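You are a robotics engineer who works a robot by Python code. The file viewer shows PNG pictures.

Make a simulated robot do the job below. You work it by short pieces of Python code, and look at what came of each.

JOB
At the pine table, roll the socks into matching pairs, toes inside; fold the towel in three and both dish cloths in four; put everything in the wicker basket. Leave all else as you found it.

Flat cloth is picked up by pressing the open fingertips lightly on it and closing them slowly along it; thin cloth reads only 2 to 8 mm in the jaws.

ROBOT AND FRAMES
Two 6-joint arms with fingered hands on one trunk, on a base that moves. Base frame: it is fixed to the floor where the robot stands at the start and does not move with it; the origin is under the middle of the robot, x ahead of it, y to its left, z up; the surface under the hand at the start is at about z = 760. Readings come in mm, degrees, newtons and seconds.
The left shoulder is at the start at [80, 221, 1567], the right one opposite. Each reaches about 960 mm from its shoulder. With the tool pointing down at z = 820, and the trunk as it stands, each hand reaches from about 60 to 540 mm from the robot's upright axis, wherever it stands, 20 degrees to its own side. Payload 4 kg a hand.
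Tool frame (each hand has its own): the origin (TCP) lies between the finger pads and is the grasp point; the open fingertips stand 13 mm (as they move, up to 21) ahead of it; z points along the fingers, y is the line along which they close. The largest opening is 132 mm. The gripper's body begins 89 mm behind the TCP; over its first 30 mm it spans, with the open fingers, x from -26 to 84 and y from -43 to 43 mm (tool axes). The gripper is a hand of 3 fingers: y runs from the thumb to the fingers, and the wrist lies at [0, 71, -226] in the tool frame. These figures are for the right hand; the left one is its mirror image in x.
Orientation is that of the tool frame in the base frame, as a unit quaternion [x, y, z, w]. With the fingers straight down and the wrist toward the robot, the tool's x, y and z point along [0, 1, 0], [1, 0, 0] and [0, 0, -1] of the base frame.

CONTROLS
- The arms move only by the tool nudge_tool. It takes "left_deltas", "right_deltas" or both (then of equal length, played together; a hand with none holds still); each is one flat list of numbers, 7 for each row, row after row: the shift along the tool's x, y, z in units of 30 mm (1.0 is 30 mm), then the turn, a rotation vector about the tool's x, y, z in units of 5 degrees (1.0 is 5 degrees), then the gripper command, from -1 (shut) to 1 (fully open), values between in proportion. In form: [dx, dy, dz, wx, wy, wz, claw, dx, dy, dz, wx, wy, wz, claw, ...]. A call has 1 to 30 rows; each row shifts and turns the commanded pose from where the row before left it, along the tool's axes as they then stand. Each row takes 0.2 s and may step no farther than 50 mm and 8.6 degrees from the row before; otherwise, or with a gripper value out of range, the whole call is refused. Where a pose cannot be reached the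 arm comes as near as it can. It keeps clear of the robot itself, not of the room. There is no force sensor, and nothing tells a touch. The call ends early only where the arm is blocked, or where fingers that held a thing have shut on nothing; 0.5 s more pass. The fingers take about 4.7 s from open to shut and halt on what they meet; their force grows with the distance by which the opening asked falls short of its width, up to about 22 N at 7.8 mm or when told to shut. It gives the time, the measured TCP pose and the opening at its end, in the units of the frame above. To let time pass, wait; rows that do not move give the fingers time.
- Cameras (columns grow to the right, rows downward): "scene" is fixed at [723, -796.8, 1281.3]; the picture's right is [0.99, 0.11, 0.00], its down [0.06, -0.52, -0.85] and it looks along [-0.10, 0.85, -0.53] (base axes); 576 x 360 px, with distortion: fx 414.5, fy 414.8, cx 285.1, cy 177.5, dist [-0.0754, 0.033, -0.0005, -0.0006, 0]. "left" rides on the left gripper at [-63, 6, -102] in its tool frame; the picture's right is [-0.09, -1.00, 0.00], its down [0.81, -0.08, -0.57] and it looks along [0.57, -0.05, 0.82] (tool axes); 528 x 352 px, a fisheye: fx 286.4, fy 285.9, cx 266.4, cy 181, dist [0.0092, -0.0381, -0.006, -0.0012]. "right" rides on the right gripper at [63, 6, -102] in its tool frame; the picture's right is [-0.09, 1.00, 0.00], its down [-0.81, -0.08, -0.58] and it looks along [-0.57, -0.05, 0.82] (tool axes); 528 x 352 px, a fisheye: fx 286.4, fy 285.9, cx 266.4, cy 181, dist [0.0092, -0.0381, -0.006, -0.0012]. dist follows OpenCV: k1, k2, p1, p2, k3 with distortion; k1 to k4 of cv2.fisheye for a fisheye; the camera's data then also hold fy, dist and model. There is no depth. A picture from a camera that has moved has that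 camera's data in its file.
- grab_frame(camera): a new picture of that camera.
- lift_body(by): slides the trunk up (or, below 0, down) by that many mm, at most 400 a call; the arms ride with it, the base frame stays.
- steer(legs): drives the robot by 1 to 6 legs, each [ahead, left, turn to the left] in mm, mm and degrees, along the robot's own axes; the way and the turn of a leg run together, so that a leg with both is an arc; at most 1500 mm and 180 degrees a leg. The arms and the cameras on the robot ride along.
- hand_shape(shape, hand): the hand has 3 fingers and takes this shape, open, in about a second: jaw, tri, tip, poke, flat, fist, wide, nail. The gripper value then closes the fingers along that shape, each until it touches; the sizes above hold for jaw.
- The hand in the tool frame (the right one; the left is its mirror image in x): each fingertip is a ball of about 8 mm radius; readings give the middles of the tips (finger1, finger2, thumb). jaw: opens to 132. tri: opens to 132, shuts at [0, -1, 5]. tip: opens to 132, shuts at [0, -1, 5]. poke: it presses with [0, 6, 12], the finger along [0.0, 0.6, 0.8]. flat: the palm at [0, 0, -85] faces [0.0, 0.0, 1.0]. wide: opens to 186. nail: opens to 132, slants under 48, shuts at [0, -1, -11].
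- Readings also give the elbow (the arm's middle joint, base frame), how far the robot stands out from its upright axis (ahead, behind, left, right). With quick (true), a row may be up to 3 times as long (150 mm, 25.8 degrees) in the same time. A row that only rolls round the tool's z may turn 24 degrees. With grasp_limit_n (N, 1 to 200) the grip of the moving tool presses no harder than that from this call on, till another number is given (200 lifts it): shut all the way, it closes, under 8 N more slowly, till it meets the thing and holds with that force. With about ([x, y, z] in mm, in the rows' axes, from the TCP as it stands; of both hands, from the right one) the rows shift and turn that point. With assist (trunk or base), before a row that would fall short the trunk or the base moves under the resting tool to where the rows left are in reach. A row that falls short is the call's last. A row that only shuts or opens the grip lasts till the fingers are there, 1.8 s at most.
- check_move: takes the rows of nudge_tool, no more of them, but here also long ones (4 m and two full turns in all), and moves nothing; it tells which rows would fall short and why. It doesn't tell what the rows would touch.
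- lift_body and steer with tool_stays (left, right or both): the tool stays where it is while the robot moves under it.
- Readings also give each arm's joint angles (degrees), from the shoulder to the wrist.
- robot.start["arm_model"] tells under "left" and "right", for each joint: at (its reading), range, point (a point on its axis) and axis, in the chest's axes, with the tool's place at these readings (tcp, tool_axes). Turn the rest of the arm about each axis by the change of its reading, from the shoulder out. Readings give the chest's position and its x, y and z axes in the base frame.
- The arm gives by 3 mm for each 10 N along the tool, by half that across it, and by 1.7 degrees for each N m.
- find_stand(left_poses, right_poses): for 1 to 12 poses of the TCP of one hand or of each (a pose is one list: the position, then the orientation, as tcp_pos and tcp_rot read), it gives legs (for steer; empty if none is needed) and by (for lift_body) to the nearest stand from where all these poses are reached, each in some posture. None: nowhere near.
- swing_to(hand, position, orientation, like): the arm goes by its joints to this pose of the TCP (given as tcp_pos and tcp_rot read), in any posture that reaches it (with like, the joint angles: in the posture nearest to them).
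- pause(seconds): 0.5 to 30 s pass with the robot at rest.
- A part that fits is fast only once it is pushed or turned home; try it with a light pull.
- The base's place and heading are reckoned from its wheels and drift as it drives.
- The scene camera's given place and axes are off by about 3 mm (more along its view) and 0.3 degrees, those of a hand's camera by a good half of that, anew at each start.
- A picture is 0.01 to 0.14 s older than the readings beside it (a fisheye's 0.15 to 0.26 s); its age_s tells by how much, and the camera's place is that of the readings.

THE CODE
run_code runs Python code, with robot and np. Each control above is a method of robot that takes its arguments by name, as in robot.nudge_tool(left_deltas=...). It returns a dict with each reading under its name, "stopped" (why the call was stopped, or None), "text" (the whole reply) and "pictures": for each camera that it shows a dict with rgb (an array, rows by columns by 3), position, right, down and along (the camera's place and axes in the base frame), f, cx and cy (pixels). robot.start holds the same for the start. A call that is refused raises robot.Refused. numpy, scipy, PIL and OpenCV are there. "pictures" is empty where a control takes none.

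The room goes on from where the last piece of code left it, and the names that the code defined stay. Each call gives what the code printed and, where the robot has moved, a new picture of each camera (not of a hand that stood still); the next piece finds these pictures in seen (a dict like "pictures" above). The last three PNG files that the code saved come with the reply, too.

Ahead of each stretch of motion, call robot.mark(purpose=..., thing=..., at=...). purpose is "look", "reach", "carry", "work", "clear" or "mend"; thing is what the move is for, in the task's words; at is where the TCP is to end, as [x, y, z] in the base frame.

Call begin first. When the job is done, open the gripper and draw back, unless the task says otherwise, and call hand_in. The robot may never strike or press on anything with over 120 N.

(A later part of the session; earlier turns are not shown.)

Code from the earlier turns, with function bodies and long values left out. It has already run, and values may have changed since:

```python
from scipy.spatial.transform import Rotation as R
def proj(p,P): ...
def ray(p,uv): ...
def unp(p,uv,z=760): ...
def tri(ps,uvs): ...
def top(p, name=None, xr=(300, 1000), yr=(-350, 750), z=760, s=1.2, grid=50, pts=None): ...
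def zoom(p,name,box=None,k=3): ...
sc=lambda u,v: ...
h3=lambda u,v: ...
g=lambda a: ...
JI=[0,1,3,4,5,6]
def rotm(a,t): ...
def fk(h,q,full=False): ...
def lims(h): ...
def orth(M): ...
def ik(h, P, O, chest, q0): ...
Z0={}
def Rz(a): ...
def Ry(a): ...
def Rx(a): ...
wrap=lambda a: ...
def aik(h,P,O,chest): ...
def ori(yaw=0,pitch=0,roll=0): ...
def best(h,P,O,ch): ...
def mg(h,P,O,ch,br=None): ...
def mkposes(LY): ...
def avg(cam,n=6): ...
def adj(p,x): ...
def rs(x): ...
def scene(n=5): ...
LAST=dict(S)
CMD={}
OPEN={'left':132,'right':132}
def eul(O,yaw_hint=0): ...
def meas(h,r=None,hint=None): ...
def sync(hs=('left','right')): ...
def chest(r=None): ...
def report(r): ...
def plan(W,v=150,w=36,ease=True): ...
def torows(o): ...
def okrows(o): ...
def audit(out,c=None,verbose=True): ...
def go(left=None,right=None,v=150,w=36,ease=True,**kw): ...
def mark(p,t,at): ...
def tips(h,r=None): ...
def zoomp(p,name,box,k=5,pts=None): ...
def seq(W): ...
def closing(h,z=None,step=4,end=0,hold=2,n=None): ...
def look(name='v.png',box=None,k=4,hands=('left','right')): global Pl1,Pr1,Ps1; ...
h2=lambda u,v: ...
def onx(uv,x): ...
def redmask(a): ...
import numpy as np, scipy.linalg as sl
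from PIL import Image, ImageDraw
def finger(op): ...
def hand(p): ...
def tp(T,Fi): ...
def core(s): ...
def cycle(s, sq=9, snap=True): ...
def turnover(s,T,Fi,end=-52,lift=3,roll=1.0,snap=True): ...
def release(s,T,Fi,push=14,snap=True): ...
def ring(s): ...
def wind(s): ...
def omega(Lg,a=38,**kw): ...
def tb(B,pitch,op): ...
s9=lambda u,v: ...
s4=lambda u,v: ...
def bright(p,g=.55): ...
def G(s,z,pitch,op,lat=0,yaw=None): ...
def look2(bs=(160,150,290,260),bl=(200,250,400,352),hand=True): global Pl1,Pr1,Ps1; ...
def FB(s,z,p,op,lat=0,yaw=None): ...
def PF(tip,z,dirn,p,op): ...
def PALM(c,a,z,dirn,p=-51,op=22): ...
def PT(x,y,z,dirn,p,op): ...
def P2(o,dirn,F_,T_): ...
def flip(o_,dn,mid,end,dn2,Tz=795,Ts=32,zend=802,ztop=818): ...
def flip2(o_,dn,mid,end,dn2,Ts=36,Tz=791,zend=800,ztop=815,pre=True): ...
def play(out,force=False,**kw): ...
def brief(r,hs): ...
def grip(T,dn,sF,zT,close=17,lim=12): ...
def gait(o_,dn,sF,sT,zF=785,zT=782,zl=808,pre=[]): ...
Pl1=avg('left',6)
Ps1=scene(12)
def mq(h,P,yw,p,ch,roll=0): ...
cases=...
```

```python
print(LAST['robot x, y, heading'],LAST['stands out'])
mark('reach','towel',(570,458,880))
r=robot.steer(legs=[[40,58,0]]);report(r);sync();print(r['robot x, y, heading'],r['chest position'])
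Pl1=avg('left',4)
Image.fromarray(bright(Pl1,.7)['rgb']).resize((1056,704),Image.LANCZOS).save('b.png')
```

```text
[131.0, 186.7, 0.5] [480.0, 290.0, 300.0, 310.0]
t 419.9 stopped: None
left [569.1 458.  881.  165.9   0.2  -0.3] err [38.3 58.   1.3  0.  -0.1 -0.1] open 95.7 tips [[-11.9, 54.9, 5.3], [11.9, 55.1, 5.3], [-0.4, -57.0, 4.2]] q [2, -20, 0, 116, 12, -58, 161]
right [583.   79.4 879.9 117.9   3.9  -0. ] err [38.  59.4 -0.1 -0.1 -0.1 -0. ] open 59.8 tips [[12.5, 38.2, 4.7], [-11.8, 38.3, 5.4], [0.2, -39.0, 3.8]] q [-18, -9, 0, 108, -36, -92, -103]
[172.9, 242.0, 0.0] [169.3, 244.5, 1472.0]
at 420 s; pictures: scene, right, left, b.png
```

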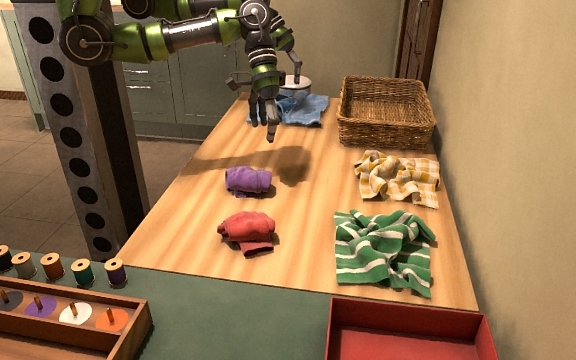

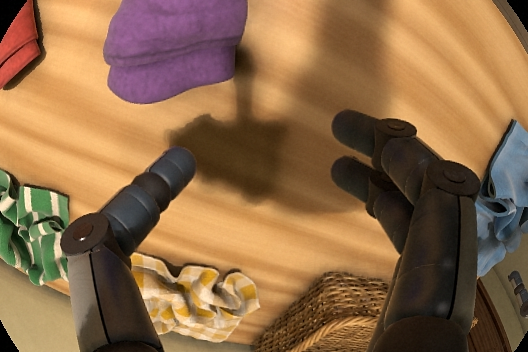

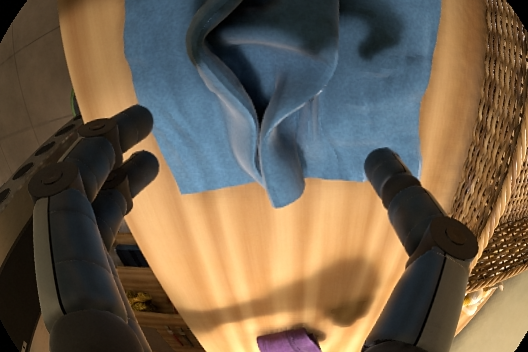

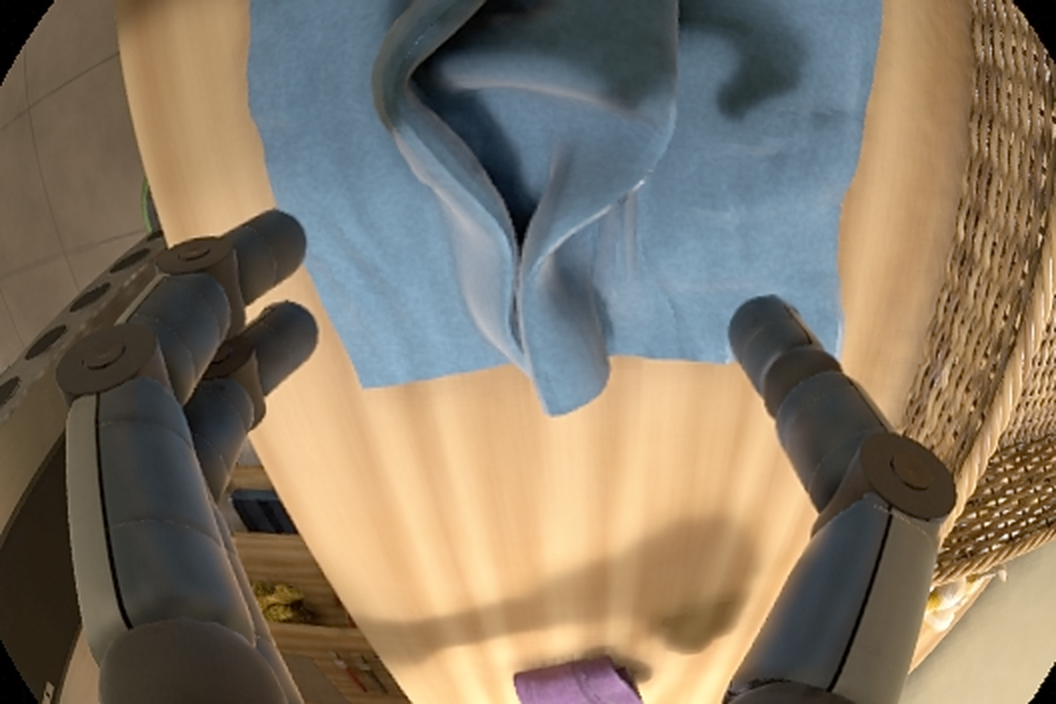

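```python
def armgap(out,c=None):
    c=c or chest();best=1e9
    if len(out)<2:
        out=dict(out);n=len(next(iter(out.values())))
        for h in('left','right'):
            if h not in out: out[h]=np.tile(CMD[h],(n,1))
    for pl,pr in zip(out['left'],out['right']):
        S=[]
        for h,p in(('left',pl),('right',pr)):
            s=aik(h,p[:3],ori(*p[3:6]),c)
            if not s: return -1
            el,w=s[0][2],s[0][3];t=np.linspace(0,1,8)[:,None]
            sh=Rz(np.radians(c[1]))@Z0[h]['pt'][1]+c[0]
            S.append(np.r_[sh+(el-sh)*t,el+(w-el)*t,w+(p[:3]-w)*t[:6]])
        best=min(best,np.linalg.norm(S[0][:,None]-S[1][None],axis=2).min())
    return round(best)
def chk(out):
    audit(out);print('gap',armgap(out))
    rows={h:torows(o) for h,o in out.items()}
    if len(next(iter(rows.values())))<=30:
        r=robot.check_move(**{h+'_deltas':[float(x) for x in rows[h].ravel()] for h in rows});print(r['text'][:600])
o=plan({'left':[(500,590,885,174,0,0,70),(478,645,860,177,0,0,56)],'right':[(520,290,880,160,1,0,56),(478,388,850,177,0,0,56)]},v=200,w=40)
chk(o)
```

```text
left rows 10 min margin 11.0 at 0 max joint step 5.8 end q [ 48. -21. 113.  33. -68. 123.]
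right rows 10 min margin 23.6 at 0 max joint step 6.6 end q [ -66.    3.   89.  -38.  -79. -107.]
gap 172
left hand would fall short: row 4, 5, 6, 7, 8, 9, 10 (row 4: the arm would meet the robot's body; short by 22.0 mm and 1.0 degrees; another posture of the arm reaches the last pose; with assist the robot looks for a place from which the rows are in reach)
left fingertips at the last pose, as now bent (base frame): [[424.0, 661.0, 853.0], [423.0, 637.0, 854.0], [535.0, 644.0, 855.0]]
right fingertips at the last pose, as now bent (base frame): [[440.0, 379.0, 845.0], [442.0, 403.0, 845.0], [518.0, 387.0, 846.0]]
at 420 s; pictures: scene
```

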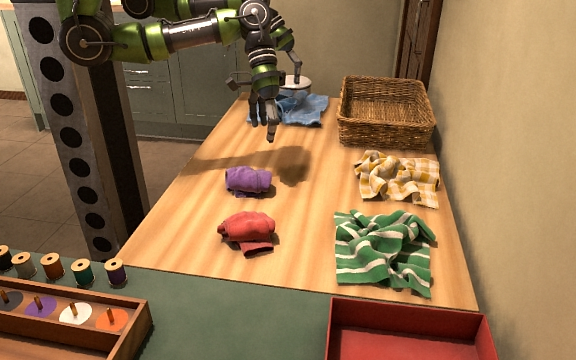

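```python
c=chest()
for p in o['left']:
    s=aik('left',p[:3],ori(*p[3:6]),c);print(p[:4].round(),s[0][0].round(),(s[0][2]-c[0]).round())
print(lims('left'),lims('right'));print(Z0['left']['pt'].round())
def probe(h,P):
    o=np.array([CMD[h],list(P)],float)
    A=ori(*o[0,3:6]);B=ori(*o[1,3:6]);d=A.T@(o[1,:3]-o[0,:3])/30;w=R.from_matrix(A.T@B).as_rotvec(degrees=True)/5
    r=robot.check_move(**{h+'_deltas':[float(x) for x in np.r_[d,w,0]]})
    s=aik(h,o[1,:3],B,c)
    return r['text'].split('\n')[0][:110],(s[0][0].round(),(s[0][2]-c[0]).round()) if s else None
for P in [(480,650,773,177,0,0,50),(480,650,820,177,0,0,50),(420,590,900,177,0,0,50),(420,590,773,177,0,0,50),(540,650,900,177,0,0,50),(480,590,880,177,0,0,50),(500,650,860,177,0,0,50),(478,645,860,177,15,0,50)]:
    print(P,probe('left',P))
```

```text
[569. 458. 881. 166.] [  2. -19. 116.  12. -58. 161.] [ -12.  218. -366.]
[562. 470. 882. 167.] [  4. -20. 117.  13. -58. 159.] [ -19.  213. -365.]
[549. 494. 883. 168.] [ 10. -22. 118.  16. -59. 154.] [ -28.  202. -362.]
[536. 517. 884. 170.] [ 16. -23. 119.  19. -60. 149.] [ -33.  189. -359.]
[525. 539. 885. 171.] [ 22. -24. 120.  22. -62. 144.] [ -34.  177. -358.]
[514. 560. 885. 172.] [ 27. -24. 120.  25. -63. 140.] [ -30.  165. -357.]
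[504. 580. 885. 173.] [ 33. -24. 120.  27. -65. 136.] [ -24.  156. -358.]
[496. 600. 884. 175.] [ 38. -24. 119.  29. -67. 132.] [ -15.  150. -359.]
[488. 619. 877. 176.] [ 42. -23. 117.  31. -68. 128.] [  -5.  147. -360.]
[481. 636. 866. 177.] [ 46. -22. 115.  32. -68. 124.] [   5.  147. -362.]
[478. 645. 860. 177.] [ 48. -21. 113.  33. -68. 123.] [  10.  147. -364.]
[[-107.  107.]
 [ -66.  124.]
 [   2.  147.]
 [-164.  164.]
 [-115.  115.]
 [-172.  172.]] [[-107.  107.]
 [ -66.  124.]
 [   2.  147.]
 [-164.  164.]
 [-115.  115.]
 [-172.  172.]]
[[  76.  220.  104.]
 [  76.  220.    0.]
 [ 115.  220. -374.]
 [  77.  220. -484.]
 [  78.  221. -717.]
 [  78.  221. -787.]]
(480, 650, 773, 177, 0, 0, 50) ('every row is in reach', (array([ 49., -18.,  96.,  37., -57., 113.]), array([  24.,  162., -369.])))
(480, 650, 820, 177, 0, 0, 50) ("left hand would fall short: row 1 (row 1: the arm would meet the robot's body; short by 145.0 mm and 8.0 degre", (array([ 49., -19., 106.,  35., -63., 119.]), array([  17.,  154., -366.])))
(420, 590, 900, 177, 0, 0, 50) ("left hand would fall short: row 1 (row 1: the arm would meet the robot's body; short by 128.0 mm and 7.0 degre", (array([ 51., -34., 128.,  33., -71., 121.]), array([ -37.,   83., -332.])))
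(420, 590, 773, 177, 0, 0, 50) ("left hand would fall short: row 1 (row 1: the arm would meet the robot's body; short by 143.0 mm and 7.0 degre", (array([ 51., -30., 104.,  40., -55., 108.]), array([ -22.,  102., -344.])))
(540, 650, 900, 177, 0, 0, 50) ('every row is in reach', (array([ 40., -13., 114.,  28., -71., 135.]), array([  37.,  189., -373.])))
(480, 590, 880, 177, 0, 0, 50) ("left hand would fall short: row 1 (row 1: the arm would meet the robot's body; short by 88.0 mm and 7.0 degree", (array([ 38., -27., 121.,  28., -64., 133.]), array([ -31.,  138., -352.])))
(500, 650, 860, 177, 0, 0, 50) ('every row is in reach', (array([ 45., -18., 111.,  32., -67., 126.]), array([  20.,  164., -368.])))
(478, 645, 860, 177, 15, 0, 50) ('every row is in reach', (array([ 39., -15., 110.,  17., -77., 137.]), array([  31.,  185., -372.])))
at 420 s; pictures: scene
```

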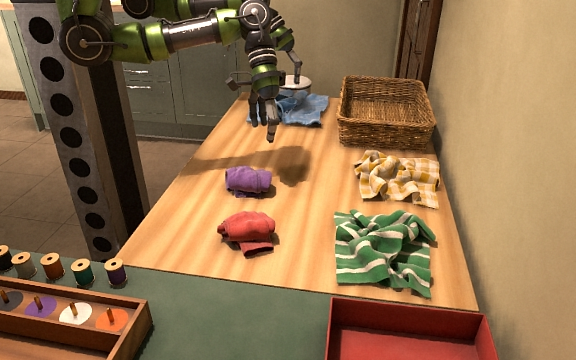

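```python
def bodyok(h,el,c):
    e=Rz(np.radians(c[1])).T@(el-c[0]);y=abs(e[1]) if (e[1]>0)==(h=='left') else -abs(e[1])
    return y-(188 if e[0]<0 else 188-1.15*e[0] if e[0]<20 else 165 if e[0]<110 else 0)
def feas(h,p,c):
    s=aik(h,p[:3],ori(*p[3:6]),c)
    if not s: return (-99,-99)
    t=s[0] if s[0][0][4]<0 else s[1]
    return (round(t[1]),round(bodyok(h,t[2],c)))
for cz in (1400,1472,1550):
    c=(np.array([169.3,244.5,cz]),0.)
    print(cz)
    for nm,x,z,p,yl,yr in [('pinch',480,773,0,650,392),('above',480,860,0,650,392),('lift',600,1000,25,600,340),('hang',700,1220,45,380,120),('hang2',650,1260,60,380,120),('drag',520,1020,30,380,120),('lay',420,910,0,380,120),('fold',560,790,-35,380,120),('back',620,810,-35,380,120),('far',710,773,0,380,120),('far15',710,773,15,380,120),('mid',570,900,15,380,120),('end',425,800,35,380,120),('out',380,820,35,380,120)]:
        print('  ',nm,feas('left',(x,yl,z,-3,p,0),c),feas('right',(x,yr,z,-3,p,0),c))
```

```text
1400
   pinch (-9, 61) (4, 117)
   above (-22, 64) (-8, 119)
   lift (-31, 249) (-21, 110)
   hang (-46, 168) (-46, 154)
   hang2 (-45, 156) (-43, 135)
   drag (-32, 62) (-31, 62)
   lay (-36, 70) (-33, 74)
   fold (-30, 183) (-29, 188)
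   back (-99, -99) (-99, -99)
   far (-6, 186) (-5, 185)
   far15 (1, 195) (2, 193)
   mid (-25, 50) (-23, 50)
   end (22, 154) (23, 165)
   out (16, 218) (17, 221)
1472
   pinch (2, 68) (16, 100)
   above (-11, 61) (2, 119)
   lift (-18, 69) (-10, 130)
   hang (-35, 182) (-34, 171)
   hang2 (-29, 183) (-29, 170)
   drag (-16, 66) (-16, 79)
   lay (-24, 60) (-22, 63)
   fold (-99, -99) (-99, -99)
   back (-99, -99) (-99, -99)
   far (5, 176) (3, 174)
   far15 (15, 192) (15, 189)
   mid (-13, 54) (-11, 55)
   end (30, 144) (32, 154)
   out (24, 205) (27, 208)
1550
   pinch (16, 252) (-99, -99)
   above (1, 67) (14, 104)
   lift (-5, 60) (2, 142)
   hang (-21, 196) (-21, 189)
   hang2 (-11, 46) (-11, 206)
   drag (-1, 67) (-1, 72)
   lay (-12, 60) (-10, 64)
   fold (-99, -99) (-99, -99)
   back (-99, -99) (-99, -99)
   far (-99, -99) (-99, -99)
   far15 (-99, -99) (-99, -99)
   mid (0, 54) (1, 55)
   end (36, 126) (37, 133)
   out (30, 182) (32, 185)
at 420 s; pictures: none, as the robot has not moved
```

```python
for cz in (1400,1472,1550):
    c=(np.array([169.3,244.5,cz]),0.)
    print(cz)
    YL,YR=430,170
    for nm,x,z,p,yl,yr in [('pinch',480,773,0,650,392),('above',480,860,12,650,392),('lift',600,1000,-15,600,340),('hang',700,1220,-40,YL,YR),('hang2',650,1260,-45,YL,YR),('hangn',480,1220,-10,YL,YR),('drag',520,1020,-15,YL,YR),('lay',420,910,0,YL,YR),('fold',560,790,35,YL,YR),('back',610,810,35,YL,YR),('far',710,773,0,YL,YR),('mid',570,900,-15,YL,YR),('end',425,800,-30,YL,YR),('out',390,820,-30,YL,YR),('2lay',700,910,0,YL,YR),('2fold',560,790,-35,YL,YR),('2near',420,773,0,YL,YR),('2end',690,800,30,YL,YR)]:
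        print('  ',nm,feas('left',(x,yl,z,158,p,0),c),feas('right',(x,yr,z,180,p,0),c))
```

```text
1400
   pinch (35, -1) (39, 1)
   above (21, 23) (24, 146)
   lift (15, 58) (29, 149)
   hang (0, 237) (3, 157)
   hang2 (-10, 243) (-5, 145)
   hangn (-33, 231) (-20, 63)
   drag (-7, 21) (0, 112)
   lay (1, 50) (7, 160)
   fold (5, 214) (13, 197)
   back (6, 207) (11, 184)
   far (18, 219) (18, 194)
   mid (16, 24) (20, 91)
   end (16, -194) (19, 236)
   out (-12, -17) (6, 400)
   2lay (11, 219) (12, 192)
   2fold (33, -10) (40, 132)
   2near (18, 49) (30, 163)
   2end (8, 204) (9, 172)
1472
   pinch (44, 10) (41, -13)
   above (32, 18) (34, 151)
   lift (23, 38) (37, 172)
   hang (4, 226) (7, 194)
   hang2 (-7, 57) (-2, 36)
   hangn (-23, 222) (-14, 159)
   drag (3, 18) (9, 118)
   lay (14, 50) (19, 167)
   fold (5, 212) (13, 193)
   back (6, 206) (11, 181)
   far (23, 219) (23, 189)
   mid (27, 24) (31, 92)
   end (22, -168) (19, 210)
   out (-12, 8) (6, 213)
   2lay (15, 219) (15, 197)
   2fold (38, -3) (44, 121)
   2near (24, 47) (38, 149)
   2end (9, 202) (9, 166)
1550
   pinch (54, 36) (37, 112)
   above (44, 24) (47, 140)
   lift (34, 28) (47, 18)
   hang (11, 52) (14, 58)
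   hang2 (0, 23) (4, 81)
   hangn (-17, 27) (-9, 85)
   drag (16, 17) (20, 129)
   lay (19, 48) (32, 161)
   fold (5, 207) (14, 179)
   back (6, 202) (11, 169)
   far (36, 218) (32, 172)
   mid (41, 25) (46, 92)
   end (30, -128) (19, 166)
   out (-12, 45) (6, 174)
   2lay (19, 219) (19, 196)
   2fold (45, 10) (52, 94)
   2near (35, 44) (44, 137)
   2end (10, 195) (-99, -99)
at 420 s; pictures: none, as the robot has not moved
```

```python
mark('reach','towel',(478,645,860))
r=robot.lift_body(by=80);report(r);sync();print(r['chest position'],r['trunk travel left (down, up)'])
o=plan({'left':[(520,590,915,163,4,0,70),(482,640,850,160,6,0,56)],'right':[(520,290,910,160,1,0,56),(478,388,840,180,0,0,56)]},v=200,w=40)
chk(o)
```

```text
t 421.5 stopped: None
left [570.3 459.1 959.9 165.9   0.3  -0.2] err [ 1.2  1.1 78.9 -0.   0.1  0.1] open 95.7 tips [[-11.9, 54.9, 5.3], [11.9, 55.1, 5.3], [-0.4, -57.0, 4.2]] q [2, -20, 0, 116, 12, -58, 161]
right [584.3  80.5 959.2 117.9   3.9   0.1] err [ 1.3  1.1 79.3 -0.   0.   0.1] open 59.8 tips [[12.5, 38.2, 4.7], [-11.8, 38.3, 5.4], [0.2, -39.0, 3.8]] q [-18, -9, 0, 107, -36, -92, -102]
[170.6, 245.9, 1552.3] [-805.0, 35.0]
left rows 10 min margin 11.0 at 0 max joint step 6.9 end q [ 44. -15.  95.  33. -67. 106.]
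right rows 10 min margin 23.7 at 0 max joint step 7.8 end q [-66.   5.  71. -41. -64. -99.]
gap 186
every row is in reach
left fingertips at the last pose, as now bent (base frame): [[433.0, 670.0, 850.0], [425.0, 648.0, 851.0], [534.0, 621.0, 840.0]]
right fingertips at the last pose, as now bent (base frame): [[440.0, 376.0, 836.0], [440.0, 400.0, 836.0], [517.0, 388.0, 837.0]]
at 422 s; pictures: scene, right, left
```

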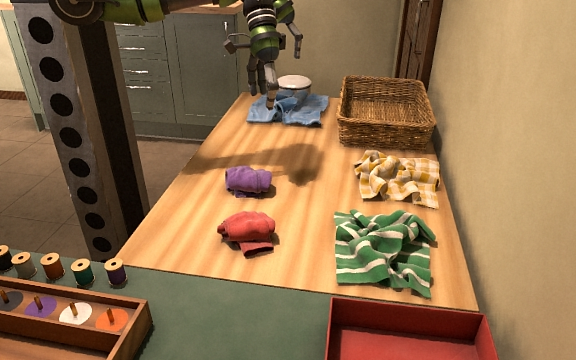

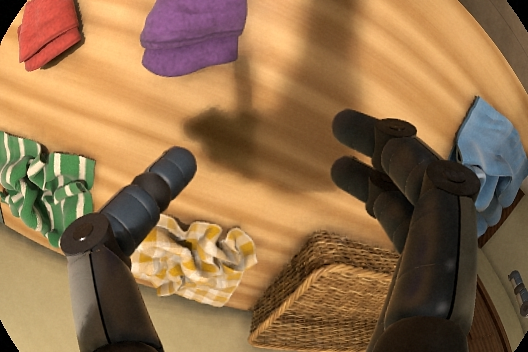

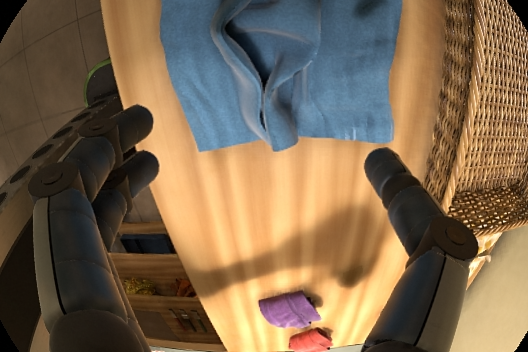

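```python
Pl0=avg('left',3)
play(o)
Pl1=avg('left',4);Pr1=avg('right',4);Ps1=scene(5)
top(bright(Pl1,.7),'a.png',(400,620),(520,740),763,4,20)
top(bright(Pr1,.7),'b.png',(400,620),(320,540),763,4,20)
```

```text
left rows 10 min margin 11.0 at 0 max joint step 6.9 end q [ 44. -15.  95.  33. -67. 106.]
right rows 10 min margin 23.7 at 0 max joint step 7.8 end q [-66.   5.  71. -41. -64. -99.]
t 424.7 left [481.6 640.5 849.6 160.1   5.8   0. ] err [-0.4  0.5 -0.4  0.1 -0.2  0. ] open 55.9
t 424.7 right [478.  388.1 840.4 179.8   0.1   0.1] err [ 0.   0.1  0.4 -0.2  0.1  0.1] open 57.2
at 425 s; pictures: scene, right, left, a.png, b.png
```

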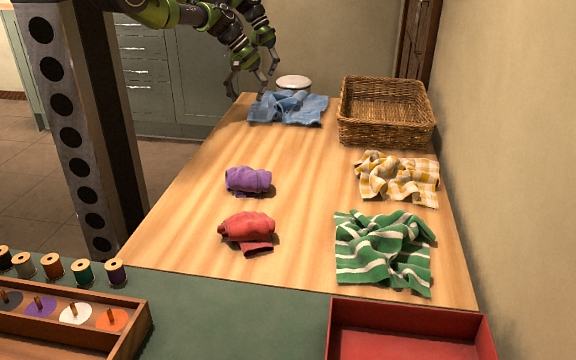

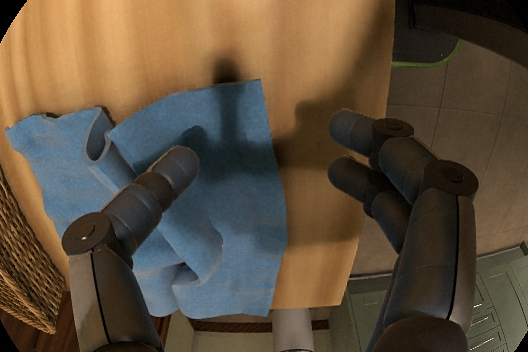

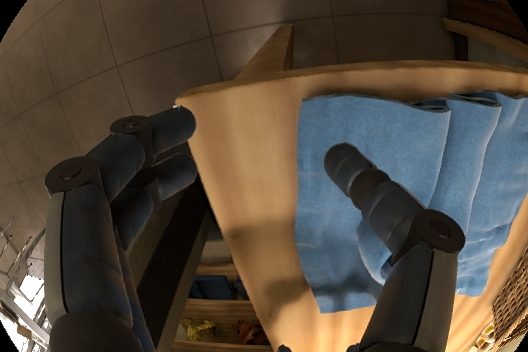

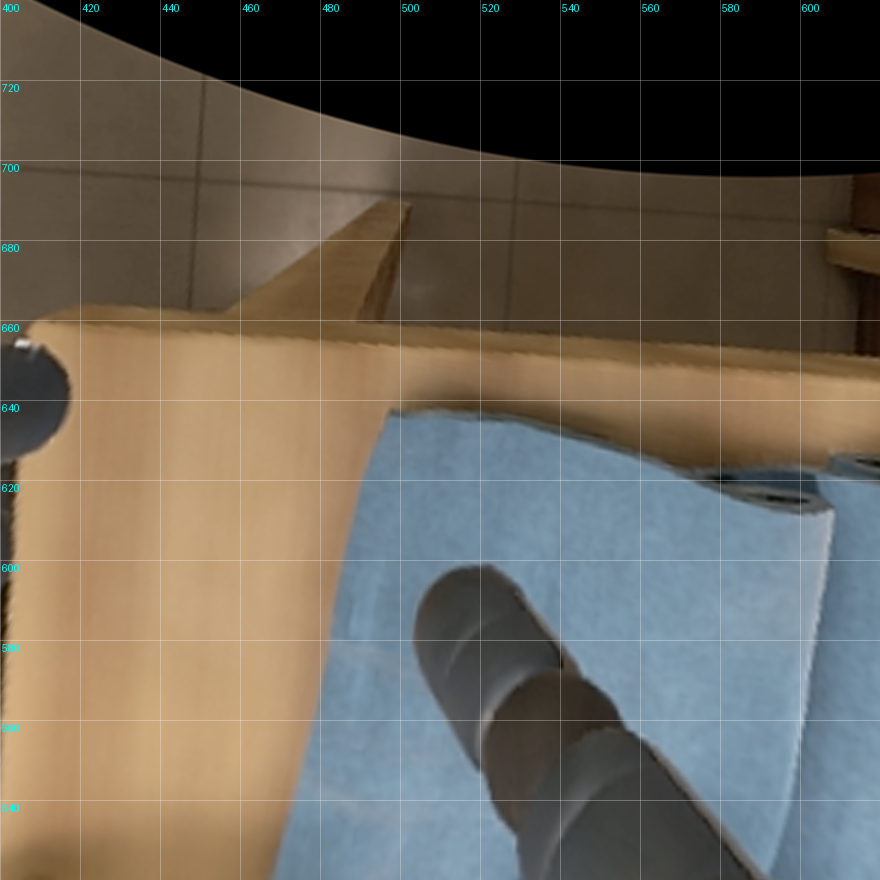

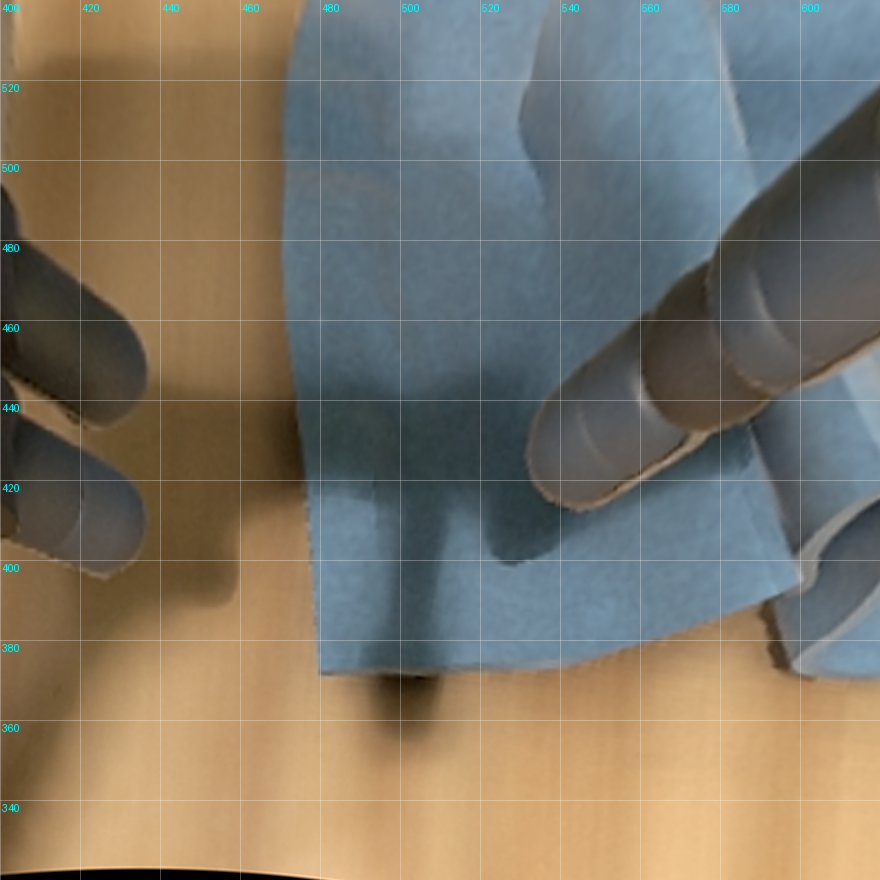

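```python
def PTh(tip,z,dirn,p,op):
    a=np.radians(p);y=op/2+9;d=np.array([np.cos(np.radians(dirn)),np.sin(np.radians(dirn))])
    q=np.array(tip,float)-d*(y*np.cos(a)-4*np.sin(a))
    return (q[0],q[1],z+y*np.sin(a)+4*np.cos(a),dirn+180,p,0,op)
TL=(514,607);TR=(504,396)
mark('reach','towel',(500,607,775))
go(left=[PTh(TL,790,-20,-2,32),PTh(TL,770.3,-20,-2,32)],right=[PTh(TR,790,0,-2,32),PTh(TR,770.3,0,-2,32)],v=[100,50])
ops=[28,24,20,16,12,8,4,0,0,0]
mark('work','towel',(505,607,775))
play(seq({'left':[PTh(TL,770.3,-20,-2,o_) for o_ in ops],'right':[PTh(TR,770.3,0,-2,o_) for o_ in ops]}),grasp_limit_n=200)
def sh(h,d=(0,0,0),yaw=None,p=None,op=None):
    c=CMD[h].copy();c[:3]+=d
    if yaw is not None:c[3]=yaw
    if p is not None:c[4]=p
    if op is not None:c[6]=op
    return c
go(left=[sh('left',(10,-4,40))],right=[sh('right',(12,-4,40))],v=70)
Pl1=avg('left',3);Pr1=avg('right',3);Ps1=scene(5)
zoomp(bright(Ps1,.7),'c.png',(200,50,350,150),7)
```

```text
left rows 8 min margin 48.0 at 0 max joint step 3.5 end q [ 45. -13.  77.  48. -55.  89.]
right rows 8 min margin 36.5 at 8 max joint step 3.5 end q [-67.  12.  48. -50. -54. -84.]
t 426.8 left [490.1 615.8 775.5 160.   -2.   -0.1] err [-0.3  0.2  2.1 -0.  -0.  -0.1] open 31.5
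t 426.8 right [478.8 395.9 775.7 179.8  -1.9  -0. ] err [-0.1 -0.1  2.3 -0.2  0.1 -0. ] open 31.2
left rows 10 min margin 53.1 at 0 max joint step 0.4 end q [ 42. -12.  76.  48. -53.  92.]
right rows 10 min margin 34.2 at 8 max joint step 0.3 end q [-65.  14.  46. -50. -52. -85.]
t 429.5 left [505.5 610.5 775.2 160.   -2.1  -0. ] err [ 0.1  0.4  1.2 -0.  -0.1 -0. ] open 0.0
t 429.5 right [495.1 396.4 775.5 179.8  -1.8  -0. ] err [ 0.2  0.4  1.5 -0.2  0.2 -0. ] open 0.0
left rows 4 min margin 51.5 at 4 max joint step 3.3 end q [ 40. -15.  86.  44. -57. 100.]
right rows 4 min margin 34.7 at 0 max joint step 4.9 end q [-63.   9.  61. -45. -58. -95.]
t 431.0 left [515.1 606.4 813.7 160.   -2.   -0. ] err [-0.3  0.3 -0.3 -0.   0.  -0. ] open 0.0
t 431.0 right [507.4 392.2 814.6 179.8  -1.7  -0.1] err [ 0.5  0.2  0.6 -0.2  0.3 -0.1] open 0.0
at 433 s; pictures: scene, right, left, c.png
```

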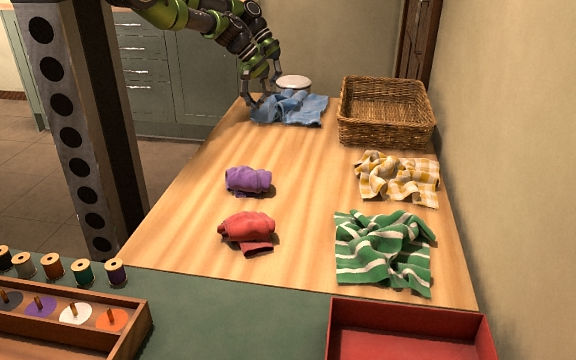

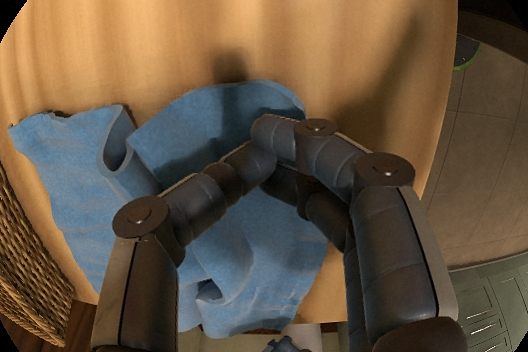

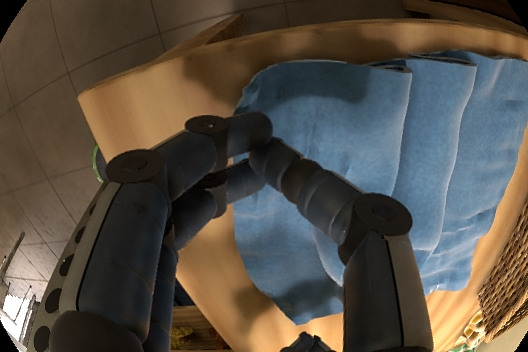

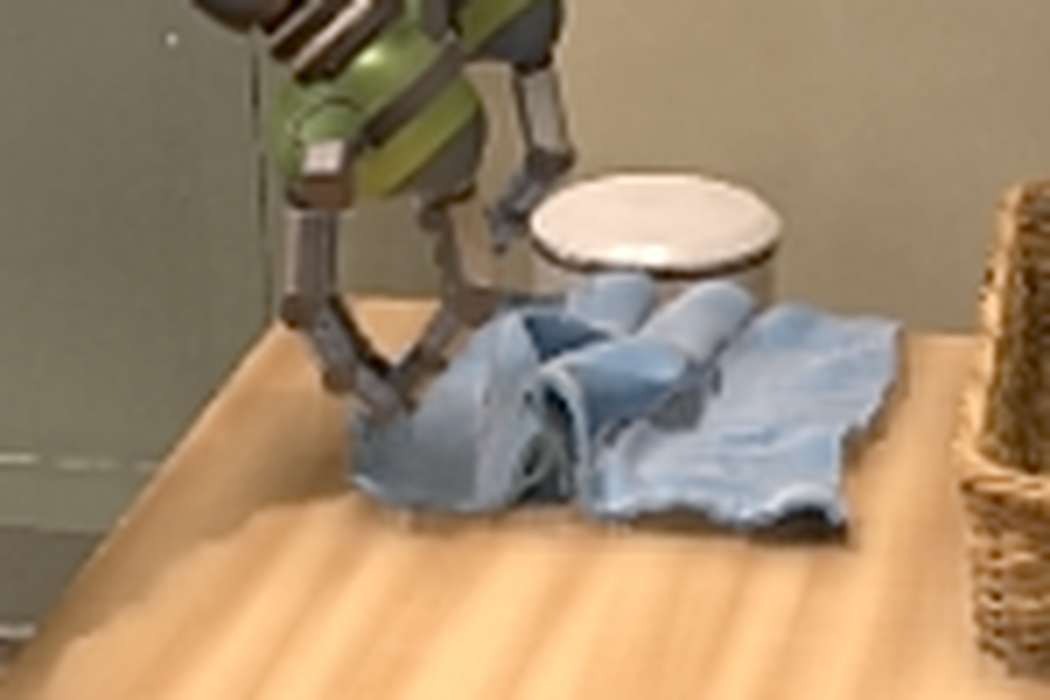

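```python
top(bright(Pl1,.6),'a.png',(420,640),(480,700),765,4,20)
top(bright(Pr1,.6),'b.png',(420,640),(320,540),765,4,20)
zoomp(bright(Pl1,.6),'c.png',(180,30,420,330),3.5)
```

```text
at 433 s; pictures: a.png, b.png, c.png
```

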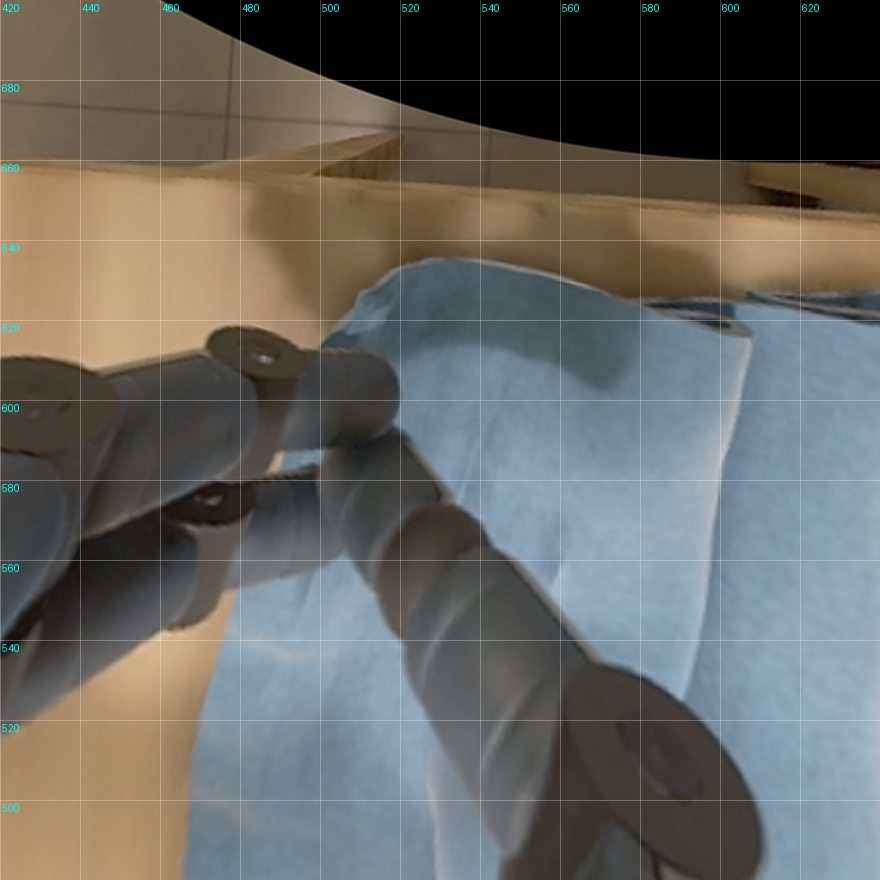

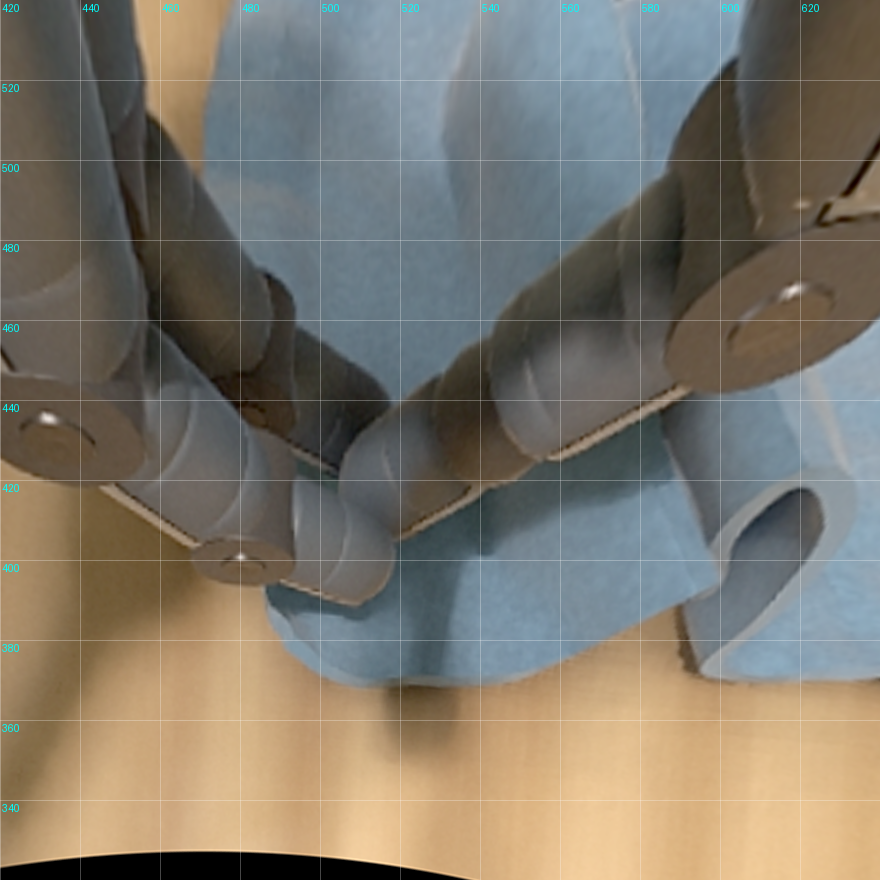

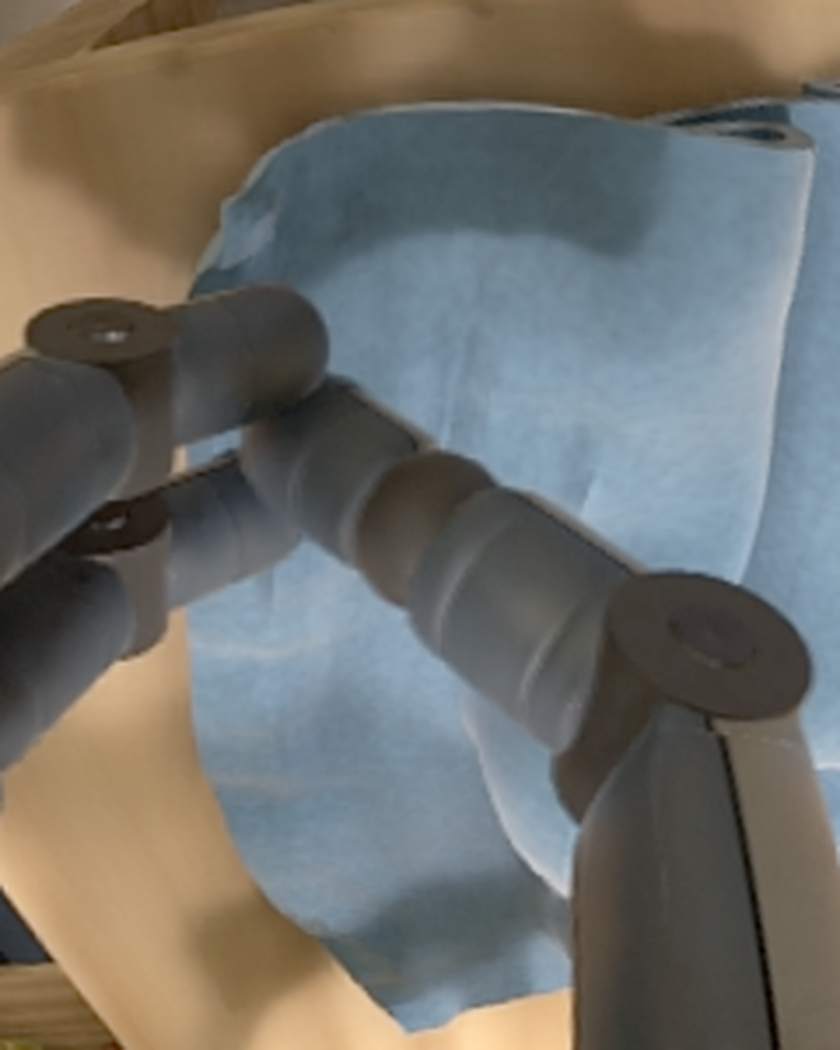

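```python
def bite(o,dn,w0=70,zF=768.5,zT=771.3,n=13,shift=0):
    "rows closing about o from tip distance w0 to shut"
    out=[]
    for t in np.linspace(0,1,n+1):
        w=w0+(16-w0)*t;s=shift*t
        dz=(zT-zF)*min(1,w/30)
        q=list(P2(o,dn,(s-w/2,zF+(zT-zF-dz)/2),(s+w/2,zT-(zT-zF-dz)/2)))
        if t==1:q[6]=0
        out.append(tuple(q))
    return out
def up(p,dz): p=np.array(p,float);p[2]+=dz;return p
BL=bite((520,605),-20);BR=bite((513,398),0)
mark('mend','towel',BL[0])
go(left=[up(BL[0],28),BL[0]],right=[up(BR[0],28),BR[0]],v=[60,50])
Pl1=avg('left',3);Pr1=avg('right',3)
zoomp(bright(Pl1,.6),'a.png',(120,30,420,270),3);zoomp(bright(Pr1,.6),'b.png',(120,30,420,270),3)
```

```text
left rows 15 min margin 51.4 at 0 max joint step 3.0 end q [ 39. -11.  76.  48. -51.  94.]
right rows 15 min margin 31.9 at 15 max joint step 4.7 end q [-63.  16.  44. -51. -51. -86.]
t 436.8 left [520.2 605.8 777.8 160.1  -2.8  -0.2] err [ 0.4  0.7  3.1  0.1 -0.5 -0.2] open 53.3
t 436.8 right [513.3 397.8 777.8 179.8  -2.5  -0.1] err [ 0.5 -0.2  3.1 -0.2 -0.2 -0.1] open 54.3
at 437 s; pictures: scene, right, left, a.png, b.png
```

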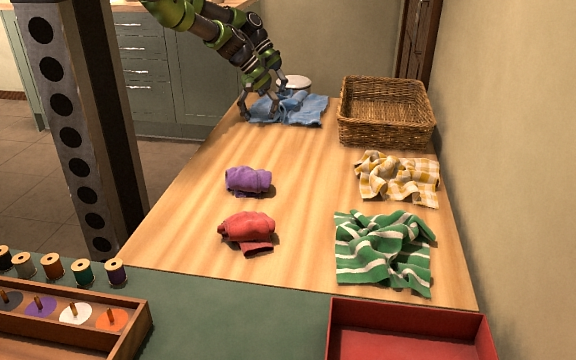

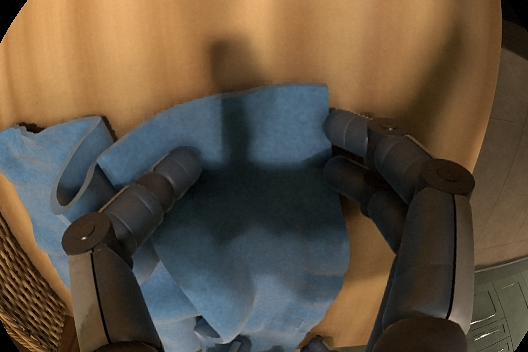

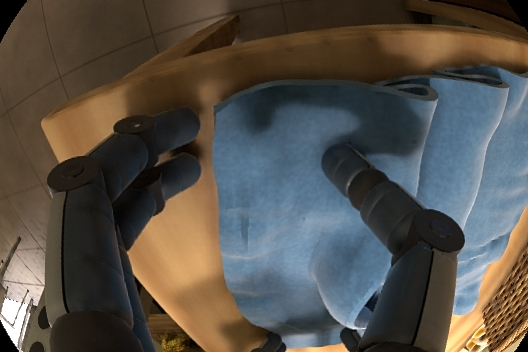

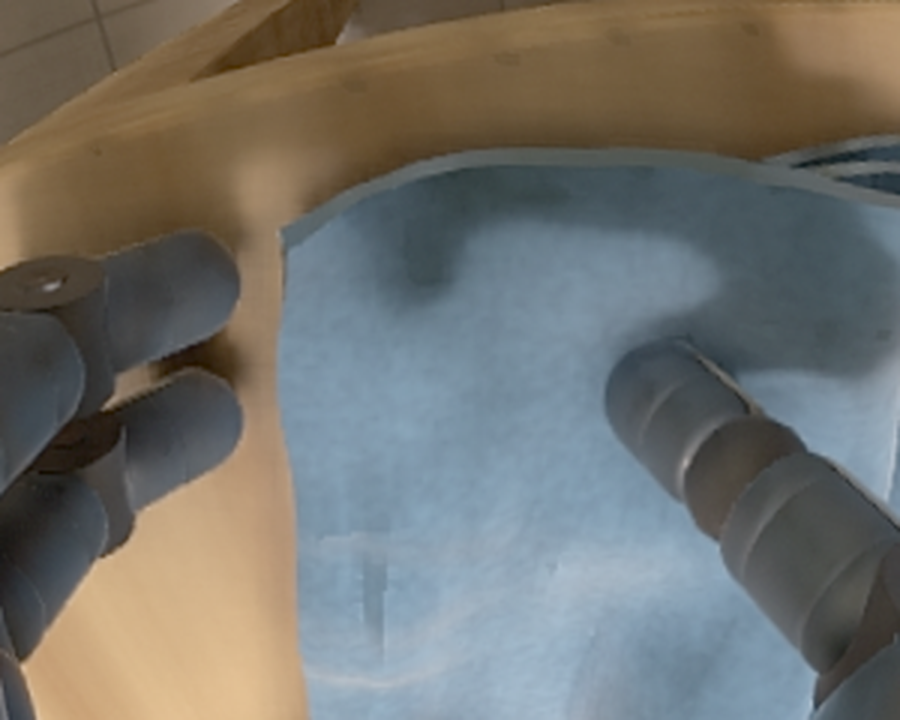

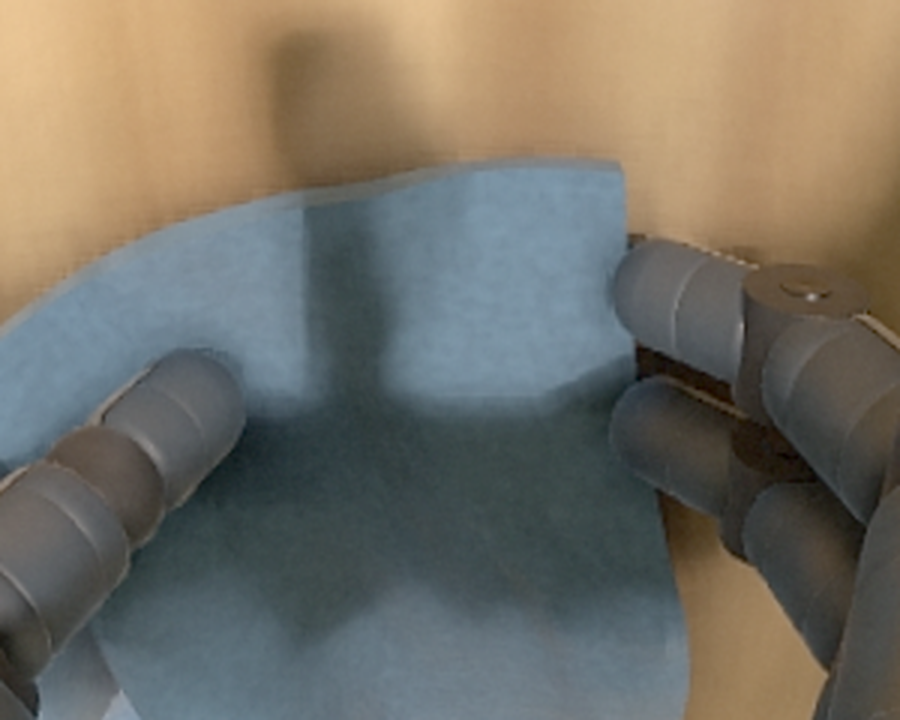

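```python
BL=bite((520,605),-20,zF=768.0,zT=772.8);BR=bite((513,398),0,zF=768.3,zT=772.8)
play(seq({'left':BL+[BL[-1]]*2,'right':BR+[BR[-1]]*2}))
Pl1=avg('left',3);Pr1=avg('right',3)
zoomp(bright(Pl1,.6),'a.png',(120,30,420,270),3);zoomp(bright(Pr1,.6),'b.png',(120,30,420,270),3)
print(tips('left').round(1),tips('right').round(1))
```

```text
left rows 16 min margin 54.3 at 12 max joint step 2.6 end q [ 45. -12.  74.  58. -54.  83.]
right rows 16 min margin 30.3 at 14 max joint step 1.8 end q [-66.  15.  42. -60. -53. -77.]
t 440.6 left [518.9 605.1 775.9 160.1  -9.2   0.1] err [-0.4 -0.2  0.8  0.1 -0.1  0.1] open 9.1
t 440.6 right [512.8 397.7 776.3 179.8  -8.4  -0.1] err [ 0.5 -0.3  1.  -0.2  0.2 -0.1] open 13.3
[[515.7 618.4 772. ]
 [506.9 597.2 771.2]
 [525.9 602.6 775.6]] [[503.9 385.2 772.4]
 [503.1 409.5 771.5]
 [522.4 397.3 777.2]]
at 441 s; pictures: scene, right, left, a.png, b.png
```

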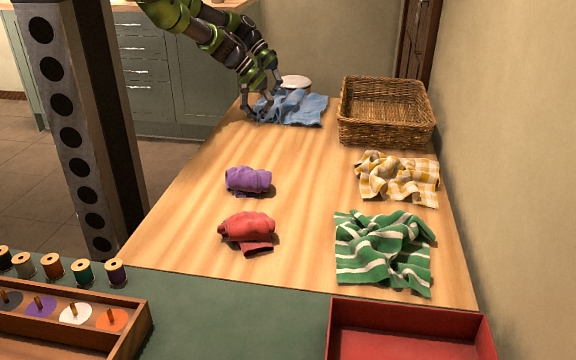

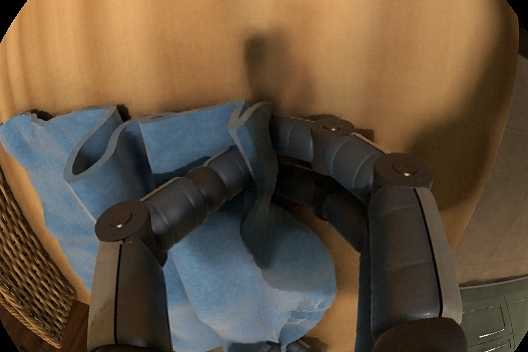

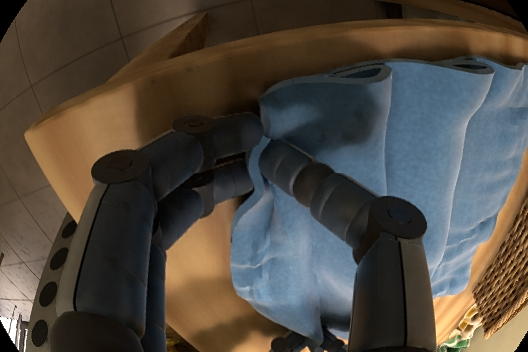

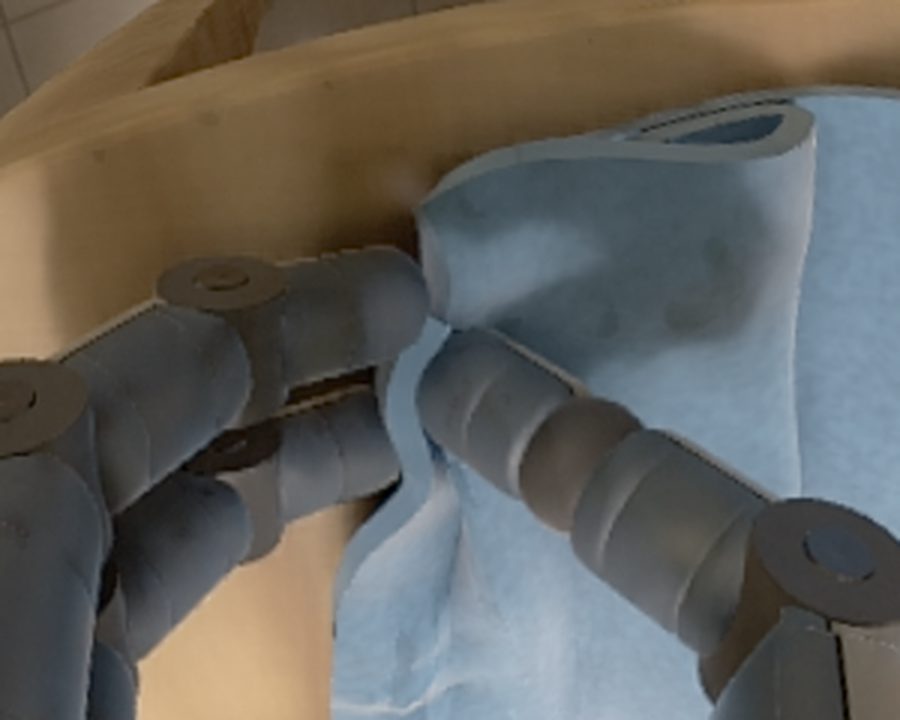

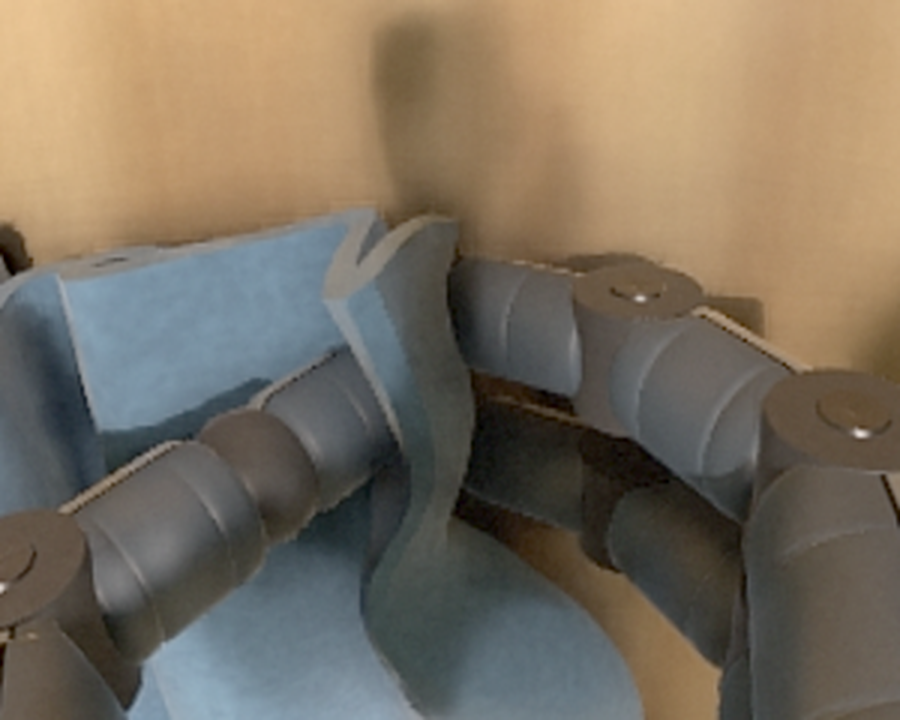

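```python
mark('work','towel',(690,410,1190))
o=plan({'left':[(528,600,815,160,-10,0,0),(570,560,930,160,-16,0,0)],'right':[(526,392,815,180,-10,0,0),(574,350,930,180,-16,0,0)]},v=[70,120])
chk(o);play(o)
Ps1=scene(4);zoomp(bright(Ps1,.7),'c.png',(200,20,380,150),6)
```

```text
left rows 10 min margin 40.5 at 10 max joint step 4.0 end q [ 34. -20. 107.  52. -58. 108.]
right rows 10 min margin 31.0 at 0 max joint step 5.3 end q [ -59.   -0.   88.  -53.  -63. -107.]
gap 190
every row is in reach
left fingertips at the last pose, as now bent (base frame): [[567.0, 574.0, 925.0], [558.0, 552.0, 924.0], [577.0, 558.0, 932.0]]
right fingertips at the last pose, as now bent (base frame): [[566.0, 338.0, 925.0], [565.0, 362.0, 925.0], [584.0, 350.0, 933.0]]
left rows 10 min margin 40.5 at 10 max joint step 4.0 end q [ 34. -20. 107.  52. -58. 108.]
right rows 10 min margin 31.0 at 0 max joint step 5.3 end q [ -59.   -0.   88.  -53.  -63. -107.]
t 443.2 left [570.  560.  930.7 160.2 -16.1  -0.2] err [ 0.   0.   0.7  0.2 -0.1 -0.2] open 8.1
t 443.2 right [574.3 349.1 931.2 180.1 -15.8  -0.1] err [ 0.3 -0.9  1.2  0.1  0.2 -0.1] open 13.3
at 444 s; pictures: scene, right, left, c.png
```

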